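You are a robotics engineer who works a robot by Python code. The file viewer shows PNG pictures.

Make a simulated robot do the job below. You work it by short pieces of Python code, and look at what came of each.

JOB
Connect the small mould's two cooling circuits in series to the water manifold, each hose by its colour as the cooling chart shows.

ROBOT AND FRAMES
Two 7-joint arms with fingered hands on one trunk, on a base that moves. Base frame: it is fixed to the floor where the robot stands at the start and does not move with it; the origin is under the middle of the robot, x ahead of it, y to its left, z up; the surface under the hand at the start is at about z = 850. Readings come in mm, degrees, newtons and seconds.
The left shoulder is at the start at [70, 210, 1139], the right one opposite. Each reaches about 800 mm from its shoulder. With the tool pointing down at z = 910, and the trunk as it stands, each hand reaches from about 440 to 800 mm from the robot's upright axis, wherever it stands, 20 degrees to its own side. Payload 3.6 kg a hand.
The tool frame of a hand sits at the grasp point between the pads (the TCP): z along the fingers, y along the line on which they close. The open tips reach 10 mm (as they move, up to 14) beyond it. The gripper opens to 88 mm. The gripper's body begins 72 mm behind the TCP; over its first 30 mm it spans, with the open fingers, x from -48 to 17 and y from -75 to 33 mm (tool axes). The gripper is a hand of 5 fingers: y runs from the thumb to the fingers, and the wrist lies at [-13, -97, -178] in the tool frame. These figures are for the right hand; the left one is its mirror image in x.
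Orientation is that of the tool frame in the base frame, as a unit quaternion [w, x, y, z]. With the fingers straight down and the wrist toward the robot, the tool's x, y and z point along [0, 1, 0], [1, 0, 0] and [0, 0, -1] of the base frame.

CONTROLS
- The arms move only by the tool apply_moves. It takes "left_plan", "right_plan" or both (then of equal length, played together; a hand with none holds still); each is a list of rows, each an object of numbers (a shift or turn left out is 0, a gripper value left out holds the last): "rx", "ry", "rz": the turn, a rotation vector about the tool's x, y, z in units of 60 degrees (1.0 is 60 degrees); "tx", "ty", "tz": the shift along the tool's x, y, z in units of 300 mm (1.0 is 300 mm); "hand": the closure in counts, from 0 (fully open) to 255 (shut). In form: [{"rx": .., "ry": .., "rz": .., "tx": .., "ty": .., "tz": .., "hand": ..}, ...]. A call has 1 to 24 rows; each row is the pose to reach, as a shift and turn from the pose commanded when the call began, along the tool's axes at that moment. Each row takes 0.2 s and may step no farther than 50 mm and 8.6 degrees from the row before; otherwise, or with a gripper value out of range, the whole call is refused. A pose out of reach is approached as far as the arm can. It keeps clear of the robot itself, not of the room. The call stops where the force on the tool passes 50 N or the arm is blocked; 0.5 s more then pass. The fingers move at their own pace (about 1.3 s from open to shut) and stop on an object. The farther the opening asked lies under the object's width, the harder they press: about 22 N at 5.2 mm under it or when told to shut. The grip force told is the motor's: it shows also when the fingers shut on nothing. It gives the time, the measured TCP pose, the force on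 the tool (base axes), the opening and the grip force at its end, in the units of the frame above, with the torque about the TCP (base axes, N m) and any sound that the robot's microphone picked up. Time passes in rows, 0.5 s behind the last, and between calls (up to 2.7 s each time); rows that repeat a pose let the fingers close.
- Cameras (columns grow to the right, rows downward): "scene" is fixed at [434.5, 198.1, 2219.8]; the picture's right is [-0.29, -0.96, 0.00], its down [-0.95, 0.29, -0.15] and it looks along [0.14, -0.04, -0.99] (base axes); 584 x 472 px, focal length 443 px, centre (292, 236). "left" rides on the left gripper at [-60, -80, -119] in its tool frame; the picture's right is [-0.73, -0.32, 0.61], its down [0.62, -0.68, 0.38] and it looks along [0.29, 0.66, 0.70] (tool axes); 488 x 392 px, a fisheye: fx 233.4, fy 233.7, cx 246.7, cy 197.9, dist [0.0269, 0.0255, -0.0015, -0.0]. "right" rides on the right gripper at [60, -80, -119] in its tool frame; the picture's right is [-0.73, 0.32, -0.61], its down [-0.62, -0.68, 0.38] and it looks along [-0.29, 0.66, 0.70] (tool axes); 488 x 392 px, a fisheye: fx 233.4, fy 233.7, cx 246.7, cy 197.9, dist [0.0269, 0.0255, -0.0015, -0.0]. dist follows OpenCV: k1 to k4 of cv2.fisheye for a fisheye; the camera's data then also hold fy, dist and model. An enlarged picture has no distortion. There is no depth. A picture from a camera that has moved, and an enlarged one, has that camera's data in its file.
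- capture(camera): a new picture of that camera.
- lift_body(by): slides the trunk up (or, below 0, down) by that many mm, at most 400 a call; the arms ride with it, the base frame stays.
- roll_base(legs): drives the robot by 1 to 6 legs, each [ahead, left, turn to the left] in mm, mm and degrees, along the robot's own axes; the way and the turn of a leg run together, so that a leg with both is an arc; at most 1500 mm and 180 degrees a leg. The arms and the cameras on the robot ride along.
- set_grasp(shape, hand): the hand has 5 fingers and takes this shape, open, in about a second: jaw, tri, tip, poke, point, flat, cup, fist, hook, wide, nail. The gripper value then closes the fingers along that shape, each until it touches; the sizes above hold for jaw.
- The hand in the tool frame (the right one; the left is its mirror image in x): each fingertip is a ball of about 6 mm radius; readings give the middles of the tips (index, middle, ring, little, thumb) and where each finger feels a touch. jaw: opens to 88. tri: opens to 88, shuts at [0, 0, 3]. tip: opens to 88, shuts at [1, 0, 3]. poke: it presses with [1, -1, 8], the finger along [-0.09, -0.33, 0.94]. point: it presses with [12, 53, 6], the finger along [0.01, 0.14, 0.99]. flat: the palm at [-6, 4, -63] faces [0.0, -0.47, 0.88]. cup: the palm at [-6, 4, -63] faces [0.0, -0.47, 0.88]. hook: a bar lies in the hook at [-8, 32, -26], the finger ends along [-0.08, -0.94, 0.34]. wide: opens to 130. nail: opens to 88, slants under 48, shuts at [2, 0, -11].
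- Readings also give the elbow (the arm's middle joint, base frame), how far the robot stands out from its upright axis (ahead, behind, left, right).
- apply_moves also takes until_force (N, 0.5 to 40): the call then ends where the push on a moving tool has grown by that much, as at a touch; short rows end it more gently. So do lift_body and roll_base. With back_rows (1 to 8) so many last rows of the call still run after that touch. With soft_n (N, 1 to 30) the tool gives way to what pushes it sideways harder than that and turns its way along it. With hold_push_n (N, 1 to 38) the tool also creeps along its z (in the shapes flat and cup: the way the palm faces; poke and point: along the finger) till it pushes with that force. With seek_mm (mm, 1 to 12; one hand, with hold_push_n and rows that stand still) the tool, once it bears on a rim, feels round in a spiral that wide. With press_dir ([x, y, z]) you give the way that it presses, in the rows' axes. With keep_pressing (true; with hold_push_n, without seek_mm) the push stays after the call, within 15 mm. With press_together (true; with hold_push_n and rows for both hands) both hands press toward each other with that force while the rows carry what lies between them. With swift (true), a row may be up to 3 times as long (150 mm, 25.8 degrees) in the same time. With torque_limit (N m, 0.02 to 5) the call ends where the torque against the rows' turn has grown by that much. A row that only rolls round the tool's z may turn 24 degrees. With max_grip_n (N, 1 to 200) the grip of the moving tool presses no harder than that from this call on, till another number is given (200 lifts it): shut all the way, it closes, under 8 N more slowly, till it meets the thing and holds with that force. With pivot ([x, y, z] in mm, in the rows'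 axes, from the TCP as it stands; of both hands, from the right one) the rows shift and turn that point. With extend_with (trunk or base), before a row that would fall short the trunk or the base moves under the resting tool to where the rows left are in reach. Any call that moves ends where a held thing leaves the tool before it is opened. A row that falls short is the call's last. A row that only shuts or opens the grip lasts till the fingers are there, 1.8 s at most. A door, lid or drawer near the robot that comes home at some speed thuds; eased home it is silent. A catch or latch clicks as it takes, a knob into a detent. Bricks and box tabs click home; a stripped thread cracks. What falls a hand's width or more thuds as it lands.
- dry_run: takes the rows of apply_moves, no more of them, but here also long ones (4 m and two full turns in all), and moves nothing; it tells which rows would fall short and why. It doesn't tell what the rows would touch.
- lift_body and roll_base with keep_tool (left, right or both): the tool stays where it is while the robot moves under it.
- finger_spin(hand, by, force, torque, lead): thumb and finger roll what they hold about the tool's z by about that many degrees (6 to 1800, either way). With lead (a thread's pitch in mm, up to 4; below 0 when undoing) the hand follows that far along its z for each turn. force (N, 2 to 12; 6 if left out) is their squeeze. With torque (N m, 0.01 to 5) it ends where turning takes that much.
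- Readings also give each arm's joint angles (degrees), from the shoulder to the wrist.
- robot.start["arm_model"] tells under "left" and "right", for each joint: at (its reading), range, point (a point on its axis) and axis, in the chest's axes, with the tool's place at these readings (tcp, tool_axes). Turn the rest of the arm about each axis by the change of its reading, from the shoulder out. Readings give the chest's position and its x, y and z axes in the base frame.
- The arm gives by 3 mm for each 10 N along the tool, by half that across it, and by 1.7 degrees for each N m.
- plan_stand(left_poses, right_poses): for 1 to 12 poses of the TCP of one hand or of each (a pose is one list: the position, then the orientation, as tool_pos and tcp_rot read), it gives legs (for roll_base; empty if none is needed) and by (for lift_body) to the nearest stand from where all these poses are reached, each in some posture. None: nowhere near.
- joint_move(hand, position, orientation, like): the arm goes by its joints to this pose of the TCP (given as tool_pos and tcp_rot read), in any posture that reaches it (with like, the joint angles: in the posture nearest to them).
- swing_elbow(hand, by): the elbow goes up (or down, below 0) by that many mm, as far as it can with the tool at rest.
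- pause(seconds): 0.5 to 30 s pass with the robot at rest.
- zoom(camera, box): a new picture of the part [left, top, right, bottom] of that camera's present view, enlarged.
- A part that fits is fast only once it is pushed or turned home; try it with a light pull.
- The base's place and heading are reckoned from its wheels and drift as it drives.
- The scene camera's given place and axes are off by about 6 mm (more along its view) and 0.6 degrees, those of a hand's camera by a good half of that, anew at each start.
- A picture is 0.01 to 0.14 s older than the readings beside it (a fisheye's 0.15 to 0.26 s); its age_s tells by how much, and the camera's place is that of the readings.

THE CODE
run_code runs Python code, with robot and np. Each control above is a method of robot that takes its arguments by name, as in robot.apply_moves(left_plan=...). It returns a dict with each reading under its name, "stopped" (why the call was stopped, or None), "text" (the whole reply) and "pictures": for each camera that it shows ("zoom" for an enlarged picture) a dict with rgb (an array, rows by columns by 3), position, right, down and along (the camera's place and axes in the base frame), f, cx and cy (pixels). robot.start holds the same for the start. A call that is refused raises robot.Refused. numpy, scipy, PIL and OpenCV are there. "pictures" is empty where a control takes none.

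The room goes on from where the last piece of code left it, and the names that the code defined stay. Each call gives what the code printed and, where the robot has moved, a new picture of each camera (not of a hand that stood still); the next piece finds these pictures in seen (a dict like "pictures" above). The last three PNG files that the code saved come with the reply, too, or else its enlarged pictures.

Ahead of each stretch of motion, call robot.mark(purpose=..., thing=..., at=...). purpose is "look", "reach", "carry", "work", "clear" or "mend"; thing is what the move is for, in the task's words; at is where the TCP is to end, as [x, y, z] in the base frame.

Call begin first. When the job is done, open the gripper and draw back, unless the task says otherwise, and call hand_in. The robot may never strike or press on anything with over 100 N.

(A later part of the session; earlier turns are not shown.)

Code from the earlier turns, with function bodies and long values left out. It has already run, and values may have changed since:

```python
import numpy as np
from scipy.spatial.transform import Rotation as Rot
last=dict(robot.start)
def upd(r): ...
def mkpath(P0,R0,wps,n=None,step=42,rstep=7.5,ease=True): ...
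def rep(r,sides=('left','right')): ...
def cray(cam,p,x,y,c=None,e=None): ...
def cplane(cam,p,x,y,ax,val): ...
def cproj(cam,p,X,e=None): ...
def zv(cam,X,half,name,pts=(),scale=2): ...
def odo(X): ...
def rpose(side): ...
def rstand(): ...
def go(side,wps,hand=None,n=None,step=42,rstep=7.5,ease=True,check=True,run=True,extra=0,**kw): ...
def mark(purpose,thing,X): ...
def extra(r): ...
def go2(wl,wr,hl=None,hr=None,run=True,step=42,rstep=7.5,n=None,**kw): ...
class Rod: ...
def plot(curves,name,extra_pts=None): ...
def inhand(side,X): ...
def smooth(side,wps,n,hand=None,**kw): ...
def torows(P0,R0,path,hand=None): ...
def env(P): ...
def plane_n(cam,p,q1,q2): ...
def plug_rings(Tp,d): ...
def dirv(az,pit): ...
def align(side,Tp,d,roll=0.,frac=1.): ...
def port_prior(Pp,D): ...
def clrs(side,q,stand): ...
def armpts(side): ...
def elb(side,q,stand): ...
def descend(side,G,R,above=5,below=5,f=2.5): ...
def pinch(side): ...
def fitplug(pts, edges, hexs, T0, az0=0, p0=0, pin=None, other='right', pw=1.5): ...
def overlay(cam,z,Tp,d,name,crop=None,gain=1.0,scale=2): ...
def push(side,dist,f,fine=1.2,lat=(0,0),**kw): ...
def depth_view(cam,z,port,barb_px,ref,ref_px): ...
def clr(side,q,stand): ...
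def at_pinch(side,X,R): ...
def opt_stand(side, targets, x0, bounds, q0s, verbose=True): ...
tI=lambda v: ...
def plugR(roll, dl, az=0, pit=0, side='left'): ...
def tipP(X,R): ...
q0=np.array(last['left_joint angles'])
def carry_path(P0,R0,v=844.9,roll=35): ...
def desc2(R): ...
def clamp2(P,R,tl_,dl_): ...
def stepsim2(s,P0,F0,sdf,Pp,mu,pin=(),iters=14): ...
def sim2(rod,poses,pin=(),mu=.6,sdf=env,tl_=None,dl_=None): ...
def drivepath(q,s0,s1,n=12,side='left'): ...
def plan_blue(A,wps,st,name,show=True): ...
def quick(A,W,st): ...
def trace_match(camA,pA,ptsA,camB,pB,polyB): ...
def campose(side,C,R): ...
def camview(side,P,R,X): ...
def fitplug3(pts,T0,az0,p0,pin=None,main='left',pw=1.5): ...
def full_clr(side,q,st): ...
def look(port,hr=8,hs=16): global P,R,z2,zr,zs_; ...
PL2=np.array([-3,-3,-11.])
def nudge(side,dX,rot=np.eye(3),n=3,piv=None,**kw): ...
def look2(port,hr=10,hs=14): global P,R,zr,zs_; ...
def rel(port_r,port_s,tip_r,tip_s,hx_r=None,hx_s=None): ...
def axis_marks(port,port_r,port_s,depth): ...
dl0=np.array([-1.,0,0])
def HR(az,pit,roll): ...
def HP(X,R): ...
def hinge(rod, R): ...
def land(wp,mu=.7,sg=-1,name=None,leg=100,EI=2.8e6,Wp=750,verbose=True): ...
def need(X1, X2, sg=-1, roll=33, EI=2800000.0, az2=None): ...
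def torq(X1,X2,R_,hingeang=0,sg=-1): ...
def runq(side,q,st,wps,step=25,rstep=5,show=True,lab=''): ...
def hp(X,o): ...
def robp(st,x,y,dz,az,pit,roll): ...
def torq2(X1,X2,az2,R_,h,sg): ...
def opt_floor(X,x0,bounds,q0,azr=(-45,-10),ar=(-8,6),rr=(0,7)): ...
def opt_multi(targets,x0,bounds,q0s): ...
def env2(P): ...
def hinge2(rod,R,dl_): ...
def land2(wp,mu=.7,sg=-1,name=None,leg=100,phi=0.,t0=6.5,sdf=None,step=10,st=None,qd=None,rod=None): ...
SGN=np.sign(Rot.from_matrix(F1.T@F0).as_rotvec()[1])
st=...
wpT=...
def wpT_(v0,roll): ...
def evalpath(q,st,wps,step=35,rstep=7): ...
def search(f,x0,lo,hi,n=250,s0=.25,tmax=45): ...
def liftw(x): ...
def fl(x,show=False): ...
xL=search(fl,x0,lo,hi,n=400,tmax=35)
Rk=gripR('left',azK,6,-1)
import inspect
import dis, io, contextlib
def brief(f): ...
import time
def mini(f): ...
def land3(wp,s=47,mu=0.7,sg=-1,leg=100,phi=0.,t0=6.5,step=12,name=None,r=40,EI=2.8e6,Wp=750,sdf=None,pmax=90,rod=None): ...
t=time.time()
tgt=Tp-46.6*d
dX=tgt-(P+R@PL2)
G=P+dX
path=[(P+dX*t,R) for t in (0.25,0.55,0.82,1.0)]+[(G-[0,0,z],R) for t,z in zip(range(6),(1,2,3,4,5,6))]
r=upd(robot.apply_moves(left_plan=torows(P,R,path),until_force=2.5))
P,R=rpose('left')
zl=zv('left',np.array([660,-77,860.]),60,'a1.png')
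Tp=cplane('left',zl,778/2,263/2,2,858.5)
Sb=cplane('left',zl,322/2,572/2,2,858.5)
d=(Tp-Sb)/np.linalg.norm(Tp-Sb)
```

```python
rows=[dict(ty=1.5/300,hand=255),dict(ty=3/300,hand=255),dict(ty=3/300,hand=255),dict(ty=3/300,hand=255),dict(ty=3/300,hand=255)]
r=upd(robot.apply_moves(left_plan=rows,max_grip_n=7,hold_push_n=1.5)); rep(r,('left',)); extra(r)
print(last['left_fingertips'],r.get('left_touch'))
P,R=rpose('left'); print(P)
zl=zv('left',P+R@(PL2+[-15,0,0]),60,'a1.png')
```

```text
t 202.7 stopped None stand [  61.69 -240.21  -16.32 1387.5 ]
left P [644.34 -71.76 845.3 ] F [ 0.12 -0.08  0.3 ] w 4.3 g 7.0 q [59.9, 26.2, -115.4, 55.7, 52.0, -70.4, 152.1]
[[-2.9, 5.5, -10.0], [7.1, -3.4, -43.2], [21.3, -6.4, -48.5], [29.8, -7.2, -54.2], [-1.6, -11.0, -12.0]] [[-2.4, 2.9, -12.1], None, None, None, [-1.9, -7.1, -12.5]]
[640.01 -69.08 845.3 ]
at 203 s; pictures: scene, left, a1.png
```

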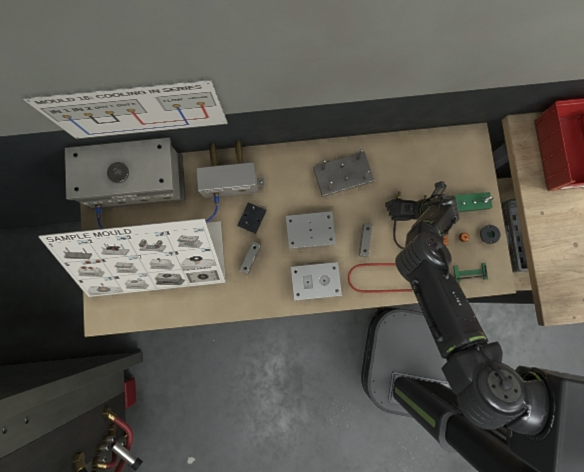

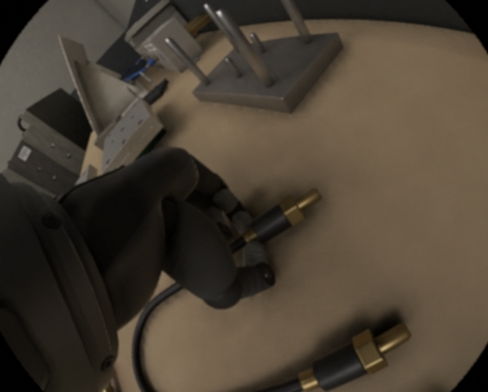

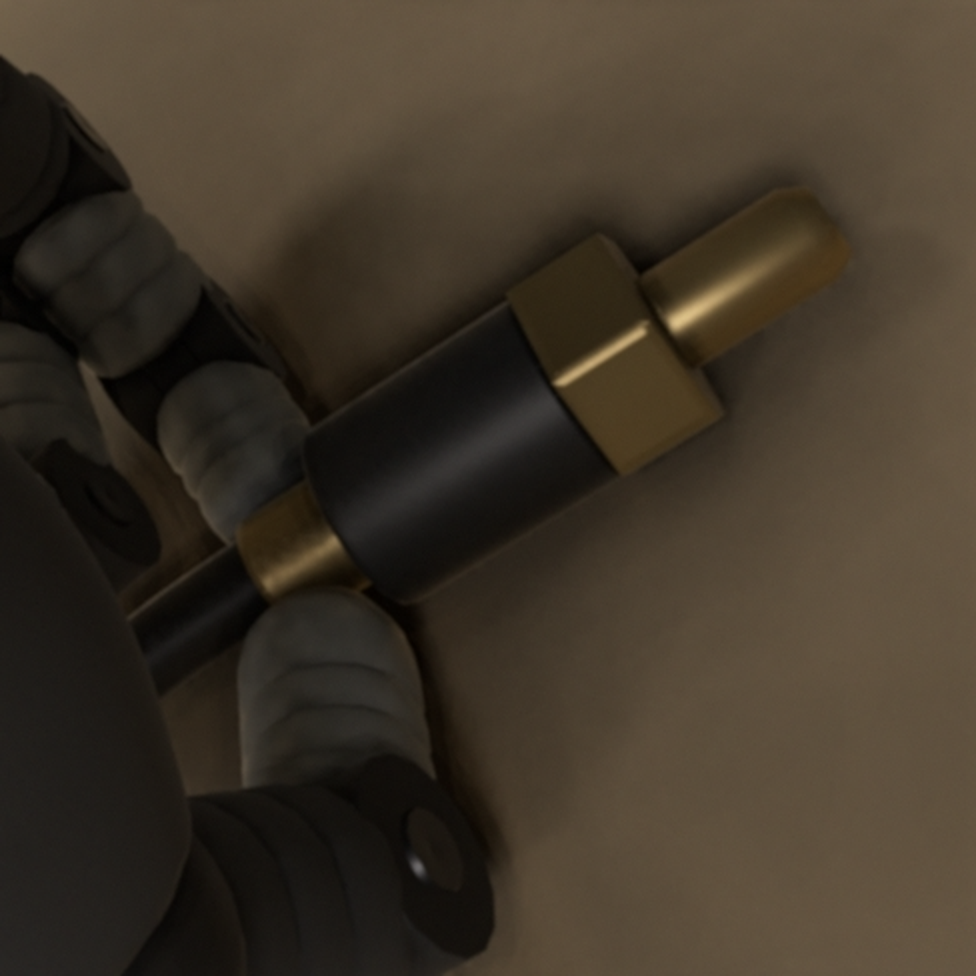

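```python
P,R=rpose('left'); Pk=P.copy(); GKs=P+R@PL2
W=liftw(xL)
for p_,r_ in W: print(p_.round(), (p_+r_@PL2).round(), (r_@dl0).round(2))
mini(liftw)
q0=np.array(last['left_joint angles']); st=rstand()
qL=runq('left',q0,st,W[1:] if np.linalg.norm(W[0][0]-P)<3 else W)
print(qL)
mini(go); mini(smooth)
```

```text
Traceback (most recent call last):
  File "code177", line 3, in <module>
    for p_,r_ in W: print(p_.round(), (p_+r_@PL2).round(), (r_@dl0).round(2))
        ^^^^^
ValueError: too many values to unpack (expected 2)
at 203 s; pictures: none, as the robot has not moved
```

```python
mini(liftw); mini(go); mini(smooth); mini(go2); mini(robp); mini(runq)
```

```text
[] 1385.0 build_list:4 call1 =>st
 st Pk build_list:0 (-2, 0, 30) list_extend: + Rk build_tuple:2 hp GKs build_list:0 (-15, -10, 140) list_extend: + x 3 6 binary_slice: call2 hp GKs build_list:0 (-25, 5, 290) list_extend: + x 6 9 binary_slice: call2 hp GKs build_list:0 (-40, 45, 420) list_extend: + x 9 12 binary_slice: call2 robp st 425 490 3 build_list:4 x 12 15 binary_slice: list_extend: call_intrinsic_1:INTRINSIC_LIST_TO_TUPLE call_function_ex: build_list:5 build_tuple:2 return_value:
rpose side call1 unpack_sequence: store_fast_store_fast:P0, R0
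 mkpath load_fast_load_fast:P0, R0 load_fast_load_fast:wps, n load_fast_load_fast:step, rstep ease ('n', 'step', 'rstep', 'ease') call_kw: store_fast_load_fast:path, path
 path -1 [] build_list:1 extra * += =>path
 isinstance hand tuple call2 to_bool: pop_jump_if_false:to L1 np .linspace|self hand 0 [] hand 1 [] len path call1 call3 =>hand
 torows load_fast_load_fast:P0, R0 load_fast_load_fast:path, hand call4 =>rows
 check to_bool: pop_jump_if_false:to L4 robot .dry_run () build_map:0 side '_plan' + rows build_map:1 dict_merge: call_function_ex: 'text' [] =>t
 'every row is in reach' t contains_op: pop_jump_if_true:to L2 run to_bool: pop_jump_if_true:to L4 print len rows call1 t .split|self '\n' call1 0 [] call2 pop_top:
 'every row is in reach' t contains_op: pop_jump_if_false:to L3 RuntimeError 'not in reach' call1 raise_varargs: return_const:None upd robot .apply_moves () build_map:0 side '_plan' + rows build_map:1 dict_merge: kw dict_merge: call_function_ex: call1 =>r
 rep r side build_tuple:1 call2 pop_top:
 print ' room' rpose side call1 0 [] r 'text' [] .split|self '\n' call1 get_iter: load_fast_and_clear:l swap: build_list:0 swap: get_iter: for_iter:to L7 =>l
 any l build_tuple:1 <code> make_function: set_function_attribute:closure ('sound', 'touch', 'short', 'click', 'seek', 'sank', 'heard') get_iter: call0 call1 to_bool: pop_jump_if_true:to L6 jump_backward:to L5 l list_append: jump_backward:to L5 end_for: pop_top:
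 swap: =>l
 call3 pop_top:
 r return_value: swap: pop_top:
 swap: =>l
 reraise:
-- <genexpr>
return_generator: pop_top:
 .0 get_iter: for_iter:to L2 store_fast_load_fast:w, w
 l contains_op: yield_value: pop_top:
 jump_backward:to L1 end_for: pop_top:
 return_const:None call_intrinsic_1:INTRINSIC_STOPITERATION_ERROR reraise:
rpose side call1 unpack_sequence: store_fast_store_fast:P0, R0
 load_fast_load_fast:P0, R0 build_tuple:2 build_list:1 mkpath load_fast_load_fast:P0, R0 wps 200 False ('n', 'ease') call_kw: + =>dense
 np .arange|self 1 n 1 + call2 n / =>t
 np .round|self 200 t np .sin|self 2 np .pi * t * call1 2 np .pi * / 0.8 * - * call1 .astype|self int call1 =>ix
 isinstance hand tuple call2 to_bool: pop_jump_if_false:to L1 np .linspace|self hand 0 [] hand 1 [] n call3 =>hand
 torows load_fast_load_fast:P0, R0 ix get_iter: load_fast_and_clear:i swap: build_list:0 swap: get_iter: for_iter:to L3 store_fast_load_fast:i, dense
 i [] list_append: jump_backward:to L2 end_for: pop_top:
 swap: =>i
 hand call4 =>rows
 robot .dry_run () build_map:0 side '_plan' + rows build_map:1 dict_merge: call_function_ex: 'text' [] =>t
 'every row is in reach' t contains_op: pop_jump_if_false:to L4 print t .split|self '\n' call1 0 [] call1 pop_top:
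 RuntimeError 'reach' call1 raise_varargs: upd robot .apply_moves () build_map:0 side '_plan' + rows build_map:1 dict_merge: kw dict_merge: call_function_ex: call1 =>r
 rep load_fast_load_fast:r, side build_tuple:1 call2 pop_top:
 print ' room' rpose side call1 0 [] extra r call1 call3 pop_top:
 r return_value: swap: pop_top:
 swap: =>i
 reraise:
rpose 'left' call1 unpack_sequence: store_fast_store_fast:PL, RL
 rpose 'right' call1 unpack_sequence: store_fast_store_fast:PR, RR
 n copy: to_bool: pop_jump_if_true:to L1 pop_top:
 max len mkpath load_fast_load_fast:PL, RL load_fast_load_fast:wl, step rstep ('step', 'rstep') call_kw: call1 len mkpath load_fast_load_fast:PR, RR load_fast_load_fast:wr, step rstep ('step', 'rstep') call_kw: call1 call2 =>n
 n build_tuple:1 <code> make_function: set_function_attribute:closure =>f
 torows load_fast_load_fast:PL, RL mkpath load_fast_load_fast:PL, RL wl n ('n',) call_kw: f hl call1 call4 =>rl
 torows load_fast_load_fast:PR, RR mkpath load_fast_load_fast:PR, RR wr n ('n',) call_kw: f hr call1 call4 =>rr
 robot .dry_run|self load_fast_load_fast:rl, rr ('left_plan', 'right_plan') call_kw: 'text' [] =>t
 'every row is in reach' t contains_op: pop_jump_if_true:to L2 run to_bool: pop_jump_if_true:to L6 print n t .split|self '\n' call1 get_iter: load_fast_and_clear:l swap: build_list:0 swap: get_iter: for_iter:to L5 =>l
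 'fingertips' l contains_op: pop_jump_if_true:to L4 jump_backward:to L3 l list_append: jump_backward:to L3 end_for: pop_top:
 swap: =>l
 call2 pop_top:
 return_const:None upd robot .apply_moves () load_fast_load_fast:rl, rr ('left_plan', 'right_plan') build_const_key_map:2 kw dict_merge: call_function_ex: call1 =>r
 rep r call1 pop_top:
 print ' room' rpose 'left' call1 0 [] rpose 'right' call1 0 [] extra r call1 call4 pop_top:
 r return_value: swap: pop_top:
 swap: =>l
 reraise:
-- <lambda>
isinstance h tuple call2 to_bool: pop_jump_if_false:to L1 np .linspace|self h 0 [] h 1 [] n call3 return_value: h return_value:
HR load_fast_load_fast:az, st 2 [] + load_fast_load_fast:pit, roll call3 =>R_
 HP Rz st 2 [] call1 np .array|self load_fast_load_fast:x, y dz build_list:3 call1 @ np .array|self st 0 [] st 1 [] st 3 [] build_list:3 call1 + R_ call2 R_ build_tuple:2 return_value:
np .array|self st float call2 =>st
 fkr side q st call3 unpack_sequence: store_fast_store_fast:P1, R1
 mkpath load_fast_load_fast:P1, R1 load_fast_load_fast:wps, step rstep False ('step', 'rstep', 'ease') call_kw: =>pc
 predict side pc st np .array|self q float call2 call4 unpack_sequence: store_fast_store_fast:qs, cl
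 max side st build_tuple:2 <code> make_function: set_function_attribute:closure zip load_fast_load_fast:qs, pc call2 get_iter: call0 call1 =>err
 min side st build_tuple:2 <code> make_function: set_function_attribute:closure qs None None 2 build_slice:3 [] get_iter: call0 call1 store_fast_load_fast:wl, qs
 get_iter: load_fast_and_clear:x swap: build_list:0 swap: get_iter: for_iter:to L2 =>x
 full_clr side x st call3 list_append: jump_backward:to L1 end_for: pop_top:
 =>fc
 =>x
 show to_bool: pop_jump_if_false:to L3 print lab 'jm' round min side build_tuple:1 <code> make_function: set_function_attribute:closure qs get_iter: call0 call1 call1 'card' min <code> make_function: fc get_iter: call0 call1 'mould' min <code> make_function: fc get_iter: call0 call1 'wall' wl 'err' round err 1 call2 'q' qs -1 [] .round|self call0 call13 pop_top:
 qs return_value: swap: pop_top:
 swap: =>x
 reraise:
-- <genexpr>
return_generator: pop_top:
 .0 get_iter: for_iter:to L2 unpack_sequence: store_fast_store_fast:x, p
 np .linalg .norm|self fkr side x st call3 0 [] p 0 [] - call1 yield_value: pop_top:
 jump_backward:to L1 end_for: pop_top:
 return_const:None call_intrinsic_1:INTRINSIC_STOPITERATION_ERROR reraise:
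-- <genexpr>
return_generator: pop_top:
 .0 get_iter: for_iter:to L2 =>x
 clrs side x st call3 'wall' [] 0 [] yield_value: pop_top:
 jump_backward:to L1 end_for: pop_top:
 return_const:None call_intrinsic_1:INTRINSIC_STOPITERATION_ERROR reraise:
-- <genexpr>
return_generator: pop_top:
 .0 get_iter: for_iter:to L2 =>x
 jmar side x call2 yield_value: pop_top:
 jump_backward:to L1 end_for: pop_top:
 return_const:None call_intrinsic_1:INTRINSIC_STOPITERATION_ERROR reraise:
-- <genexpr>
return_generator: pop_top:
 .0 get_iter: for_iter:to L2 store_fast_load_fast:f, f
 0 [] yield_value: pop_top:
 jump_backward:to L1 end_for: pop_top:
 return_const:None call_intrinsic_1:INTRINSIC_STOPITERATION_ERROR reraise:
-- <genexpr>
return_generator: pop_top:
 .0 get_iter: for_iter:to L2 store_fast_load_fast:f, f
 1 [] yield_value: pop_top:
 jump_backward:to L1 end_for: pop_top:
 return_const:None call_intrinsic_1:INTRINSIC_STOPITERATION_ERROR reraise:
at 203 s; pictures: none, as the robot has not moved
```

```python
st_,W=liftw(xL)
for p_,r_ in W: print(p_.round(), (p_+r_@PL2).round(), (r_@dl0).round(2))
q0=np.array(last['left_joint angles']); st=rstand()
qL=runq('left',q0,st,W)
print([int(v) for v in qL[-1]])
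# hose model of the lift
def ori(R_):
    d_=R_@dl0; az=np.degrees(np.arctan2(d_[1],d_[0])); pit=np.degrees(np.arcsin(d_[2]))
    M=HR(az,pit,0).T@R_
    rv=Rot.from_matrix(R_@HR(az,pit,0).T).as_rotvec()
    ro=np.degrees(rv@d_)
    for sgn in (1,-1):
        if np.allclose(HR(az,pit,sgn*ro),R_,atol=1e-3): return (az,pit,sgn*ro)
    return (az,pit,None)
wpl=[(GKs,ori(R))]+[((p_+r_@PL2),ori(r_)) for p_,r_ in W]
print([(np.round(a),np.round(b)) for a,b in wpl])
flat=lambda P: P[:,2]-850.5
rod=Rod(100,40,-1,2.8e6,750,1.2)
ps0=hp(*wpl[0]); rod.solve(*clamp2(*ps0,PL2+47*dl0,dl0),sdf=flat)
o,rod=land3(wpl,s=47,sdf=flat,rod=rod,t0=6.5,step=15,name='a1.png')
print(o[-1][-2:].round())
```

```text
[638. -69. 875.] [639. -73. 886.] [ 0.97 -0.23  0.1 ]
[624. -85. 985.] [626. -83. 996.] [ 0.92 -0.35  0.19]
[ 619.  -75. 1138.] [ 616.  -68. 1146.] [ 0.51 -0.35  0.79]
[ 607.  -36. 1270.] [ 601.  -28. 1276.] [ 0.09 -0.31  0.95]
[ 611.  114. 1381.] [ 603.  118. 1388.] [ 0.38 -0.04  0.92]
 jm 7 card 374 mould 551 wall 205 err 0.0 q [ 66. 121. -63. 127.  54. -31. 142.]
[65, 120, -63, 127, 53, -30, 142]
[(array([641., -73., 856.]), array([-13.,   6.,  -1.])), (array([639., -73., 886.]), array([-13.,   6.,  -1.])), (array([626., -83., 996.]), array([-21.,  11.,  32.])), (array([ 616.,  -68., 1146.]), array([-34.,  52.,  36.])), (array([ 601.,  -28., 1276.]), array([-73.,  71.,  -2.])), (array([ 603.,  118., 1388.]), array([-6., 68., 31.]))]
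s 47 mu 0.7 t0 6.5 barb [ 582.  105. 1077.] az -124 phi [-5. -5. -5. -0. -0. -0.  9.  9.  9.  9.  9.] 9 tq [-6.3  2.   6.1  6.1  5.3  5.9  6.   2.2  2.   2.1  2.2] 2.2
[[ 582.  105. 1077.]
 [ 578.   97. 1027.]]
at 203 s; pictures: a1.png
```

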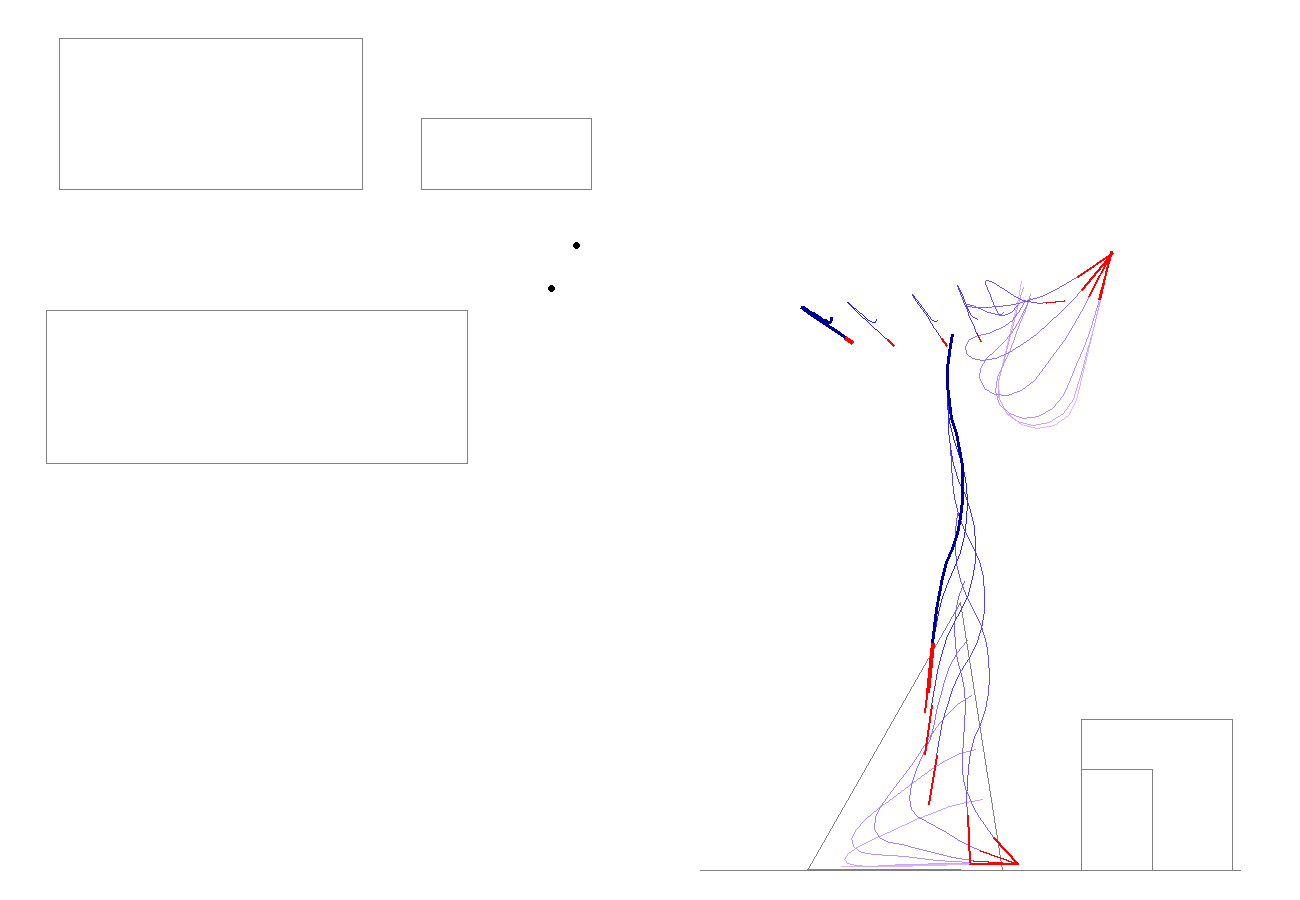

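```python
mark('carry','black hose to IN 2',W[1][0])
P,R=rpose('left')
path=[(P+[0,0,z],R) for z in (0,3,9,18)]+mkpath(P+[0,0,18],R,[(P+[-3,-1,40],Rk),W[1]],n=8,ease=False)
rows=torows(P,R,path)
t=robot.dry_run(left_plan=rows)['text']; print(t.split('\n')[0]); assert 'every row is in reach' in t
r=upd(robot.apply_moves(left_plan=rows,max_grip_n=9)); rep(r,('left',)); extra(r)
print(last['left_fingertips'],r.get('left_touch'))
P,R=rpose('left'); print(P)
zl=zv('left',P+R@(PL2+[-15,0,0]),60,'a1.png'); overlay('left',zl,P+R@(PL2+47*dl0),R@dl0,'a1.png',gain=1.6)
```

```text
every row is in reach
t 205.7 stopped None stand [  60.52 -239.42  -16.32 1387.6 ]
left P [628.84 -86.22 984.9 ] F [-0.65 -0.84 -0.2 ] w 2.8 g 9.1 q [74.4, 59.2, -107.1, 94.3, 65.8, -55.1, 131.6]
[[-7.9, 5.6, -9.7], [7.0, -3.0, -49.0], [21.9, -4.0, -55.0], [30.5, -4.6, -59.4], [-1.6, -11.0, -12.0]] [[-7.5, 2.4, -10.6], None, None, None, [-3.6, -7.1, -13.0]]
[624.6  -83.64 984.9 ]
at 206 s; pictures: scene, left, a1.png
```

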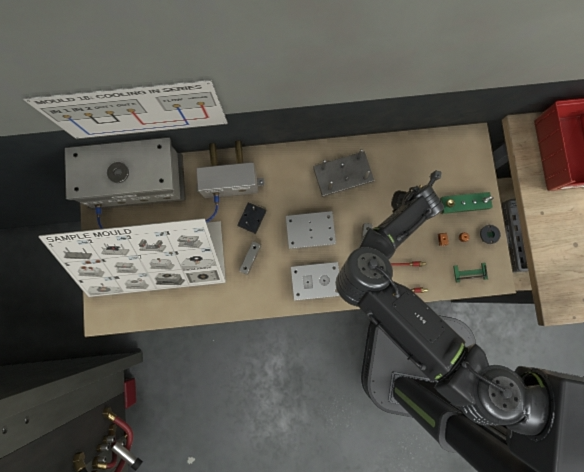

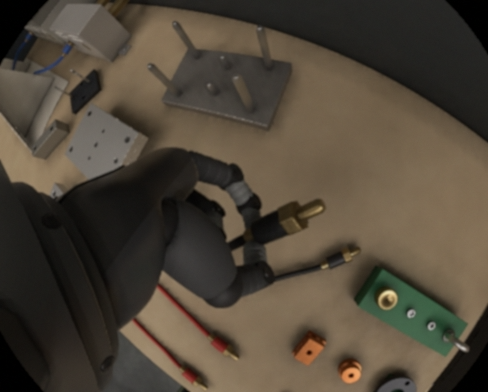

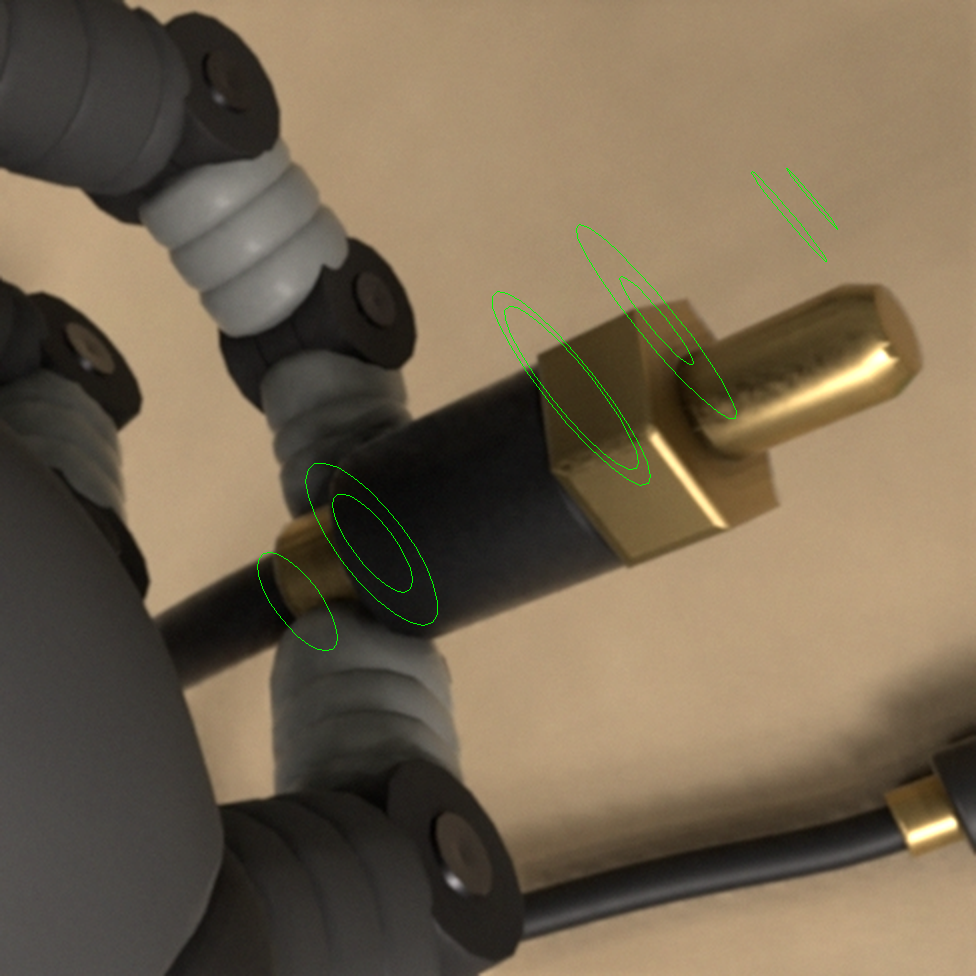

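```python
from scipy.optimize import least_squares
def fitin(z,pts,edges=(),prior=None,pw=0.7,cam='left',x0=None,name='a1.png'):
    """in-hand fit. pts: (s,x,y) axis points in 2x px; edges: (s,r,x,y) silhouette points"""
    P,R=rpose('left')
    prior=PL2 if prior is None else np.array(prior,float)
    def geo(x):
        d_=np.array([-np.cos(x[3])*np.cos(x[4]),np.sin(x[3])*np.cos(x[4]),-np.sin(x[4])])
        return P+R@(x[:3]+47*d_),R@d_,d_
    def f(x):
        Tp_,dd,_=geo(x); o=[]
        for s_,px,py in pts:
            c=np.array(cproj(cam,z,Tp_-s_*dd))[:2] if False else np.array(_cp(cam,z,Tp_-s_*dd))
            o+=list((c*2-[px,py])/5)
        for s_,r_,px,py in edges:
            o_,dr=cray(cam,z,px/2,py/2); n=np.cross(dr,dd); n/=np.linalg.norm(n)
            o.append((abs((Tp_-o_)@n)-r_)/0.3)
        return np.r_[o,(x[:3]-prior)*pw]
    s=least_squares(f,np.r_[prior,0,0] if x0 is None else x0)
    Tp_,dd,d_=geo(s.x)
    print('s47',s.x[:3].round(1),'yaw(+y)',round(np.degrees(s.x[3]),1),'nose-up',round(np.degrees(s.x[4]),1),'tip',(s.x[:3]+47*d_).round(1),'cost',round(s.cost,1))
    overlay(cam,z,Tp_,dd,name,gain=1.6)
    return s.x[:3]+47*d_,d_
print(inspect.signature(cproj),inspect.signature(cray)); print(cproj('left',zl,P))
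_cp=lambda cam,z,X: cproj(cam,z,X)
tl,dl=fitin(zl,[(0,893,335),(14,722,408)],edges=[(6,4.1,800,305),(6,4.1,840,415),(30,7.5,470,395),(30,7.5,530,600),(46,4.5,300,517)],prior=(-4,-2.5,-12))
```

```text
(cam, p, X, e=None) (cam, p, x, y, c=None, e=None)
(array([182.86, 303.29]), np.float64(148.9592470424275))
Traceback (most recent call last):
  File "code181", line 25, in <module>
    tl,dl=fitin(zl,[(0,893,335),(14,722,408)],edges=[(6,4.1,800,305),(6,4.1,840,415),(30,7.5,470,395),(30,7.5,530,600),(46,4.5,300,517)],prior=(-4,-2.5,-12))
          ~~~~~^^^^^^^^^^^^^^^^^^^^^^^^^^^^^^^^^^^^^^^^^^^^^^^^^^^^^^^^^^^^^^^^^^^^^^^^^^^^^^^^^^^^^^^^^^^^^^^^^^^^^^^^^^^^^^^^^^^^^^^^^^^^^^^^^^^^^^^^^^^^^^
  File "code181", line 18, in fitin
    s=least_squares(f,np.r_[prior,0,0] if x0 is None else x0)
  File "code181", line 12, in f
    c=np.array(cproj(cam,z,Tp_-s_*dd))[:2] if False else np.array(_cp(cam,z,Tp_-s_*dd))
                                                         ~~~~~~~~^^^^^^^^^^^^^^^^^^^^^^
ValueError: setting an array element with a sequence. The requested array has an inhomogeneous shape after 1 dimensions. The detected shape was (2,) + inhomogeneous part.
at 206 s; pictures: none, as the robot has not moved
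```

```python
_cp=lambda cam,z,X: cproj(cam,z,X)[0]
tl,dl=fitin(zl,[(0,893,335),(14,722,408)],edges=[(6,4.1,800,305),(6,4.1,840,415),(30,7.5,470,395),(30,7.5,530,600),(46,4.5,300,517)],prior=(-4,-2.5,-12))
P,R=rpose('left'); print(R@dl)
zr=zv('right',P+R@(PL2+[-15,0,0]),16,'a2.png')
```

```text
s47 [ -3.4  -3.3 -12.7] yaw(+y) -7.4 nose-up -15.5 tip [-48.3  -9.1  -0.1] cost 4.6
[ 0.82 -0.58  0.02]
at 206 s; pictures: a1.png, a2.png
```

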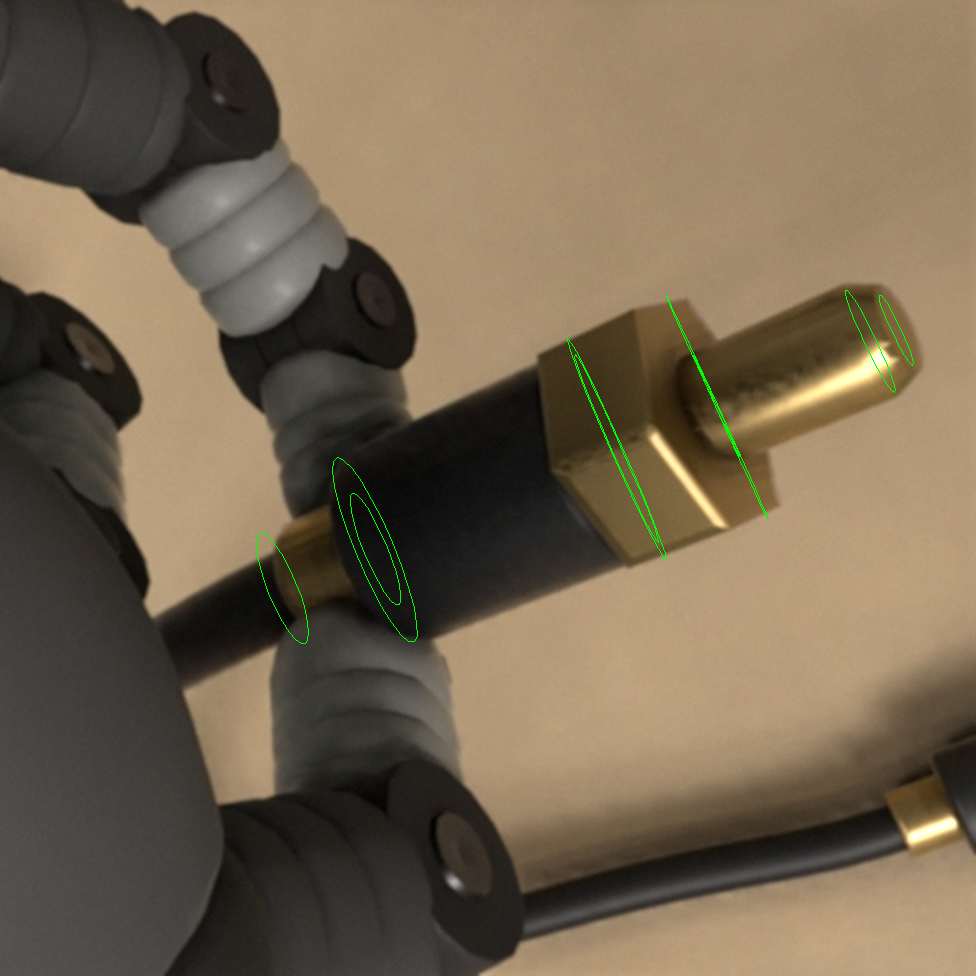

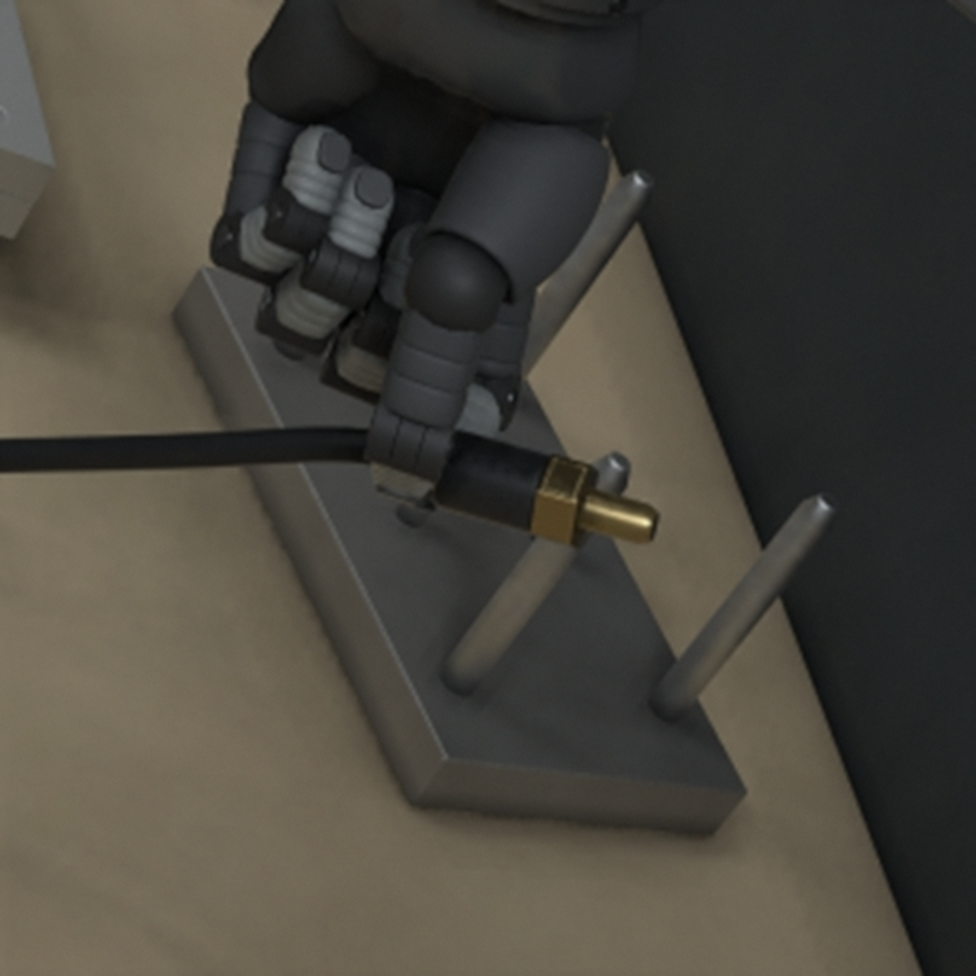

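```python
tl,dl=fitin(zl,[(0,893,335),(14,722,408)],edges=[(6,4.1,800,305),(6,4.1,840,415),(30,7.5,470,395),(30,7.5,530,600),(46,4.5,300,517)],prior=(-4,-2.5,-12),x0=np.r_[-4,-2.5,-12,-0.5,0.3])
print(R@dl)
overlay('right',zr,P+R@tl,R@dl,'a2.png',gain=1.6)
```

```text
s47 [ -3.4  -3.3 -12.7] yaw(+y) -7.4 nose-up -15.5 tip [-48.3  -9.1  -0.1] cost 4.6
[ 0.82 -0.58  0.02]
at 206 s; pictures: a1.png, a2.png
```

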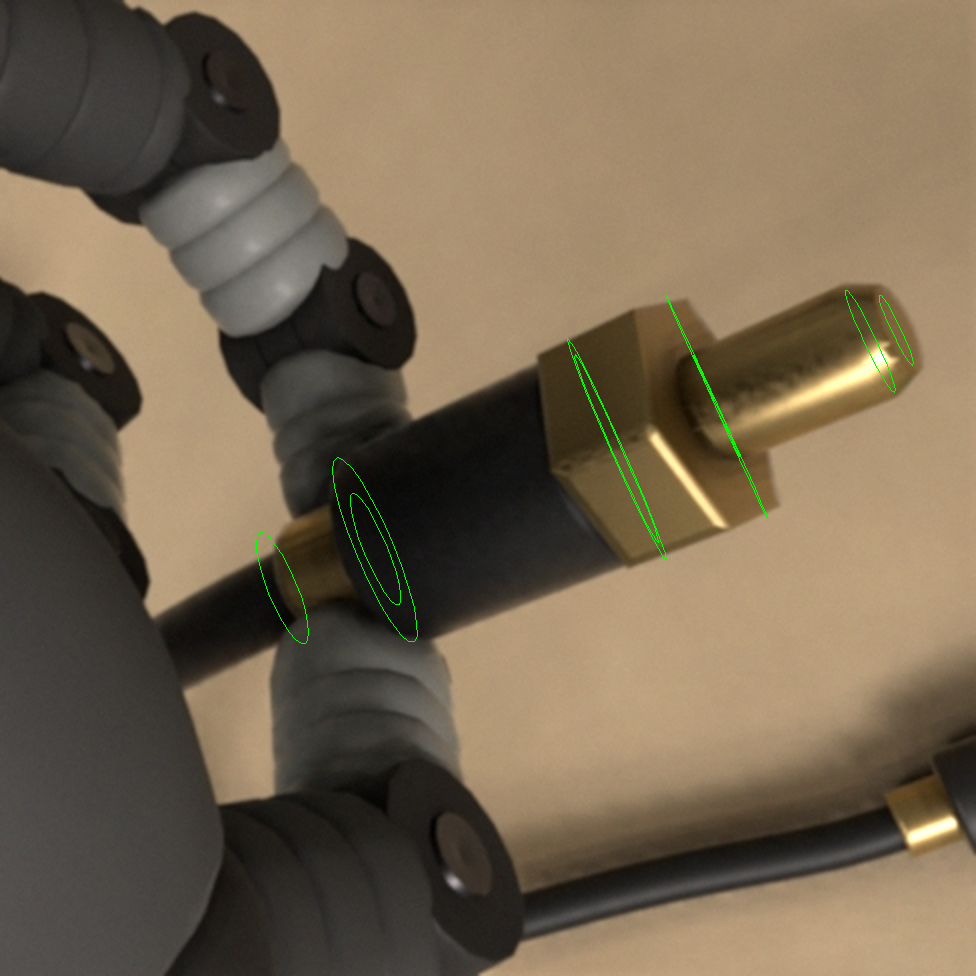

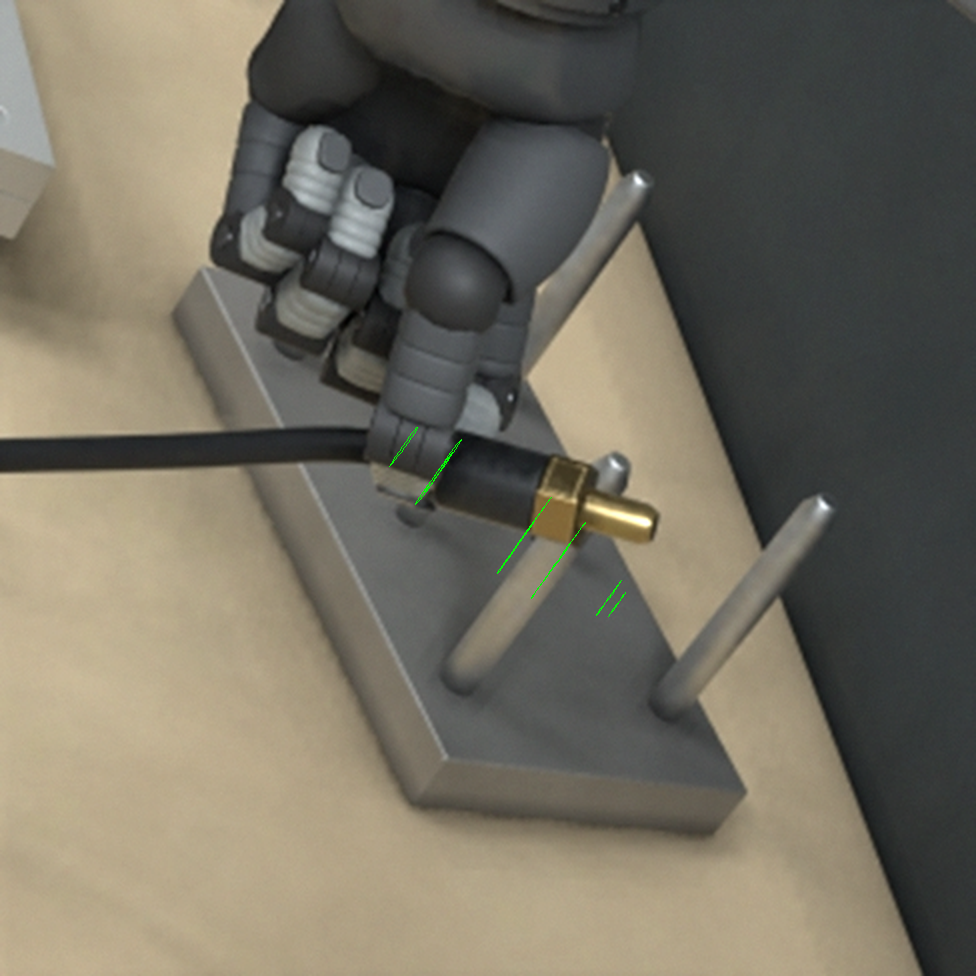

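```python
def fitin(z,pts,edges=(),oth=(),prior=None,pw=0.7,x0=None,names=('a1.png','a2.png','a3.png')):
    """in-hand fit. pts: (s,x,y) 2x px in left zoom; oth: list of (cam,zoom,pts) with free image shift"""
    P,R=rpose('left')
    prior=PL2 if prior is None else np.array(prior,float)
    def geo(x):
        d_=np.array([-np.cos(x[3])*np.cos(x[4]),np.sin(x[3])*np.cos(x[4]),-np.sin(x[4])])
        return P+R@(x[:3]+47*d_),R@d_,d_
    def f(x):
        Tp_,dd,_=geo(x); o=[]
        for s_,px,py in pts: o+=list((_cp('left',z,Tp_-s_*dd)*2-[px,py])/6)
        for s_,r_,px,py in edges:
            o_,dr=cray('left',z,px/2,py/2); n=np.cross(dr,dd); n/=np.linalg.norm(n)
            o.append((abs((Tp_-o_)@n)-r_)/0.4)
        for cam,z2,p2 in oth:
            e=np.array([_cp(cam,z2,Tp_-s_*dd)*2-[px,py] for s_,px,py in p2]); o+=list((e-e.mean(0)).ravel()/2.5)
        return np.r_[o,(x[:3]-prior)*pw]
    s=least_squares(f,np.r_[prior,0,0] if x0 is None else x0)
    Tp_,dd,d_=geo(s.x)
    print('s47',s.x[:3].round(1),'yaw(+y)',round(np.degrees(s.x[3]),1),'nose-up',round(np.degrees(s.x[4]),1),'tip',(s.x[:3]+47*d_).round(1),'cost',round(s.cost,1),'room az/pit',np.degrees([np.arctan2(dd[1],dd[0]),np.arcsin(dd[2])]).round(1))
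    overlay('left',z,Tp_,dd,names[0],gain=1.6)
    for (cam,z2,p2),nm in zip(oth,names[1:]): overlay(cam,z2,Tp_,dd,nm,gain=1.6)
    return s.x[:3]+47*d_,d_
tl,dl=fitin(zl,[(0,893,335),(14,722,408)],edges=[(6,4.1,800,305),(6,4.1,840,415),(30,7.5,470,395),(30,7.5,530,600),(46,4.5,300,517)],oth=[('right',zr,[(0,654,524),(14,582,508),(42,442,468)])],prior=(-4,-2.5,-12))
```

```text
s47 [ -5.4  -2.7 -10.8] yaw(+y) -19.4 nose-up 5.9 tip [-49.5 -18.2 -15.6] cost 5.7 room az/pit [-35.4  25.5]
at 206 s; pictures: a1.png, a2.png
```

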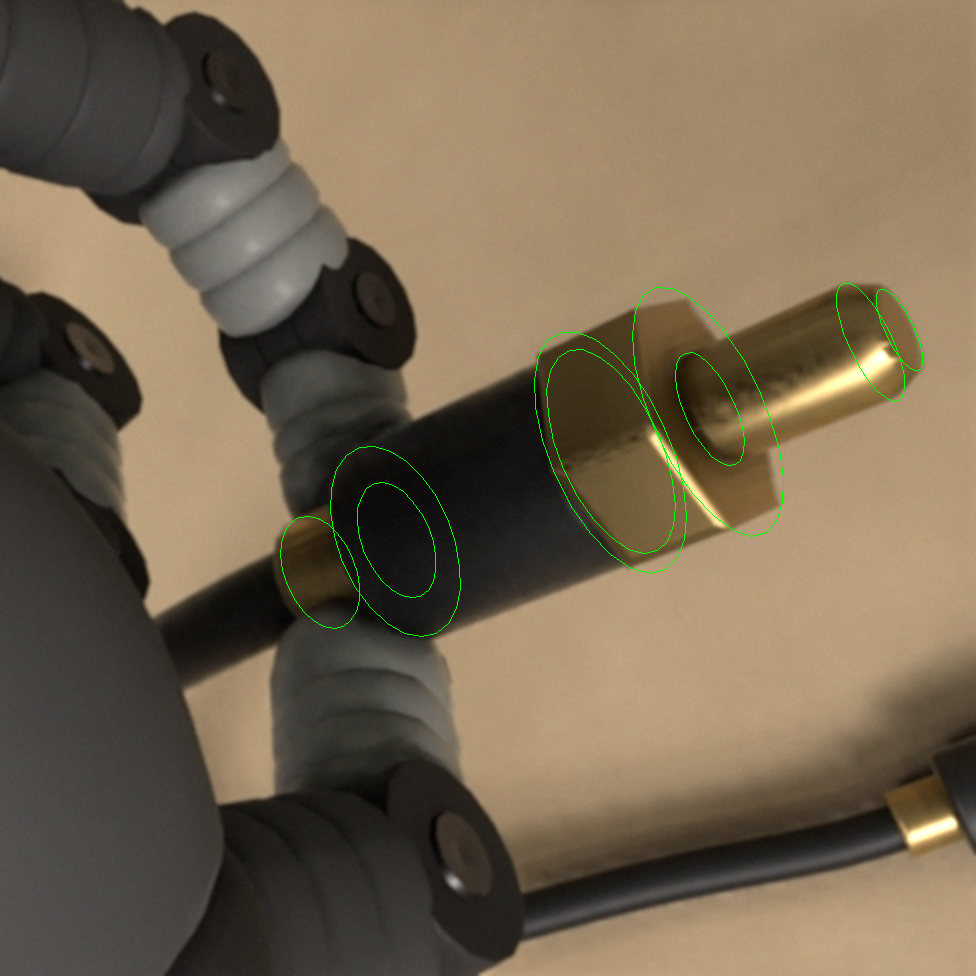

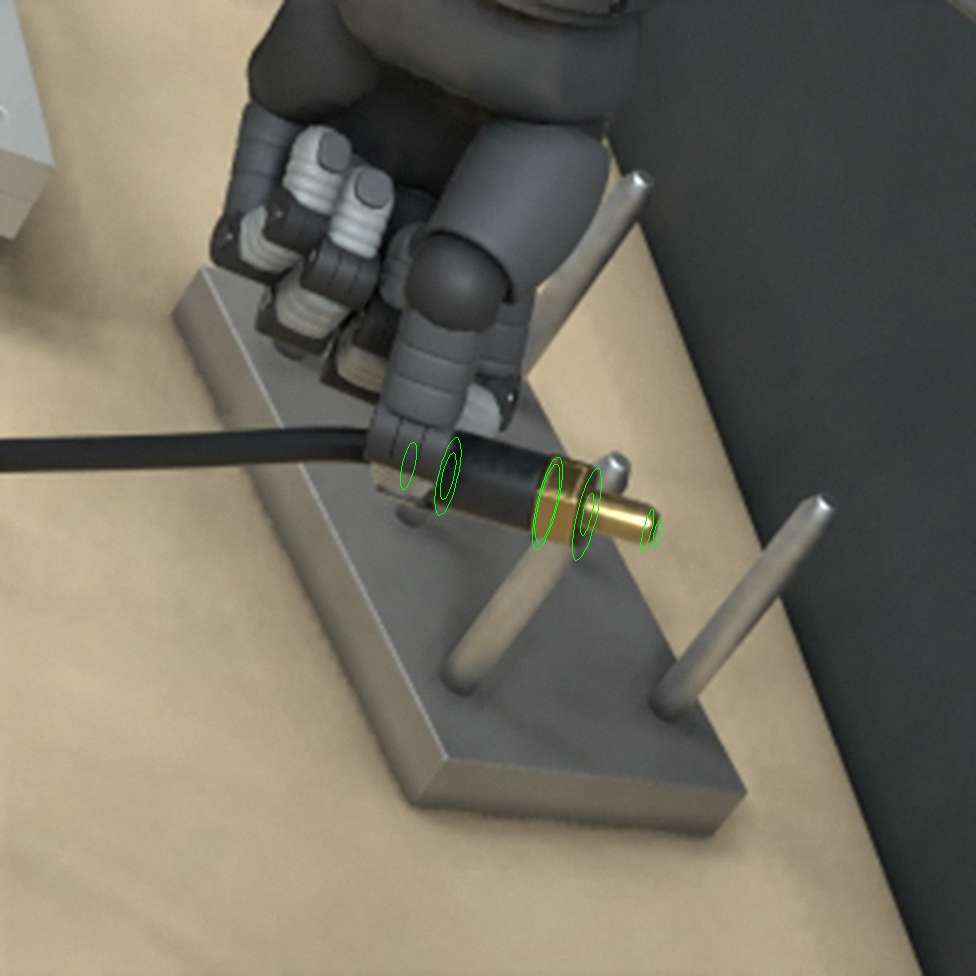

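```python
def torques(rod,P_,R_,tl_,dl_):
    Pq,Fs,Gs=rod.kin(rod.x,*clamp2(P_,R_,tl_,dl_))
    m=Gs[0]@(rod.EI/rod.ds*np.array([rod.GJ,1,1])*rod.x[0:3])
    g=np.cross(R_@dl_*24,[0,0,-rod.Wp])
    return (R_.T@(m+g))*0.0004
rod=Rod(100,40,-1,2.8e6,750,1.2)
rod.solve(*clamp2(*ps0,PL2+47*dl0,dl0),sdf=flat)
o,rod=land3(wpl[:3],s=47,sdf=flat,rod=rod,t0=100,step=15)
print('now',torques(rod,*hp(*wpl[2]),PL2+47*dl0,dl0).round(1))
for k in (3,4,5):
    o,rod=land3(wpl[k-1:k+1],s=47,sdf=flat,rod=rod,t0=100,step=20); print(k,torques(rod,*hp(*wpl[k]),PL2+47*dl0,dl0).round(1))
rod=None
for k in range(1,9):
    with contextlib.redirect_stdout(io.StringIO()):
        o,rod=land3(wpT[k-1:k+1],s=47,rod=rod,t0=100,step=15)
    print(wpT[k],torques(rod,*hp(*wpT[k]),PL2+47*dl0,dl0).round(1),o[-1][-2].round())
```

```text
s 47 mu 0.7 t0 100 barb [ 621. -146.  858.] az -20 phi [0. 0. 0.] 0 tq [-9.3  1.2  5.6] 6.3
now [-8.9 -5.8  2.3]
s 47 mu 0.7 t0 100 barb [ 644. -129.  885.] az -57 phi [0. 0. 0. 0.] 0 tq [6.2 5.8 5.5 6.2] 6.2
3 [-7.6 -5.8  7.7]
s 47 mu 0.7 t0 100 barb [584. -19. 967.] az -155 phi [0. 0. 0.] 0 tq [6.2 6.4 3.8] 3.8
4 [-1.1 -3.5  3.1]
s 47 mu 0.7 t0 100 barb [ 577.  109. 1077.] az -122 phi [0. 0. 0.] 0 tq [3.8 3.8 4. ] 3.9
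5 [-1.1 -3.6  5.5]
((856, 670, 1355), (-14, 64, 6)) [-1.9 -3.8  4.4] [ 827.  652. 1055.]
((842, 692, 1295), (-12, 56, 14)) [-4.3  0.6  7.8] [ 807.  668. 1041.]
((812, 728, 1205), (-7, 38, 26)) [-6.4  0.6  6.3] [ 785.  666. 1016.]
((772, 760, 1110), (-2, 16, 35)) [-7.1 -3.9  2.3] [ 776.  656. 1007.]
((725, 772, 1048), (0, 1, 38)) [-6.9 -7.5 -5.6] [ 771.  653. 1006.]
((684, 774, 1015), (0, -6, 39)) [ -5.8  -6.9 -14.6] [ 765.  651. 1007.]
((681, 774, 960), (0, -7, 39)) [ -3.3   4.8 -19.2] [ 761.  651. 1006.]
((681, 774, 899), (0, -7, 39)) [ -5.4  17.2 -18.5] [ 757.  652. 1005.]
at 206 s; pictures: none, as the robot has not moved
```

```python
mark('carry','black hose to IN 2',W[2][0])
r=smooth('left',[W[2]],12,max_grip_n=7)
print(last['left_fingertips'],r.get('left_touch'))
P,R=rpose('left'); print(P)
zl=zv('left',P+R@(PL2+[-15,0,0]),60,'a1.png'); overlay('left',zl,P+R@tl,R@dl,'a1.png',gain=1.6)
zr=zv('right',P+R@(PL2+[-15,0,0]),16,'a2.png')
```

```text
t 208.5 stopped None stand [  59.95 -239.13  -16.32 1387.6 ]
left P [ 623.22  -77.85 1136.5 ] F [-0.96  0.22 -1.  ] w 2.9 g 6.7 q [72.0, 87.4, -98.5, 118.1, 37.4, -20.4, 136.0]
 room [ 618.93  -75.3  1136.5 ] ['left_touch: [[-4.3, 2.0, -10.7], -, -, -, [-2.3, -6.8, -12.9]]', "left joints allow a turn about the tool's z of: [0.0, -130.0]"]
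[[-4.6, 4.6, -10.0], [7.0, -3.0, -49.0], [21.9, -4.0, -55.0], [30.5, -4.6, -59.4], [-1.6, -11.0, -12.0]] [[-4.3, 2.0, -10.7], None, None, None, [-2.3, -6.8, -12.9]]
[ 618.93  -75.3  1136.5 ]
at 208 s; pictures: scene, left, a1.png, a2.png
```

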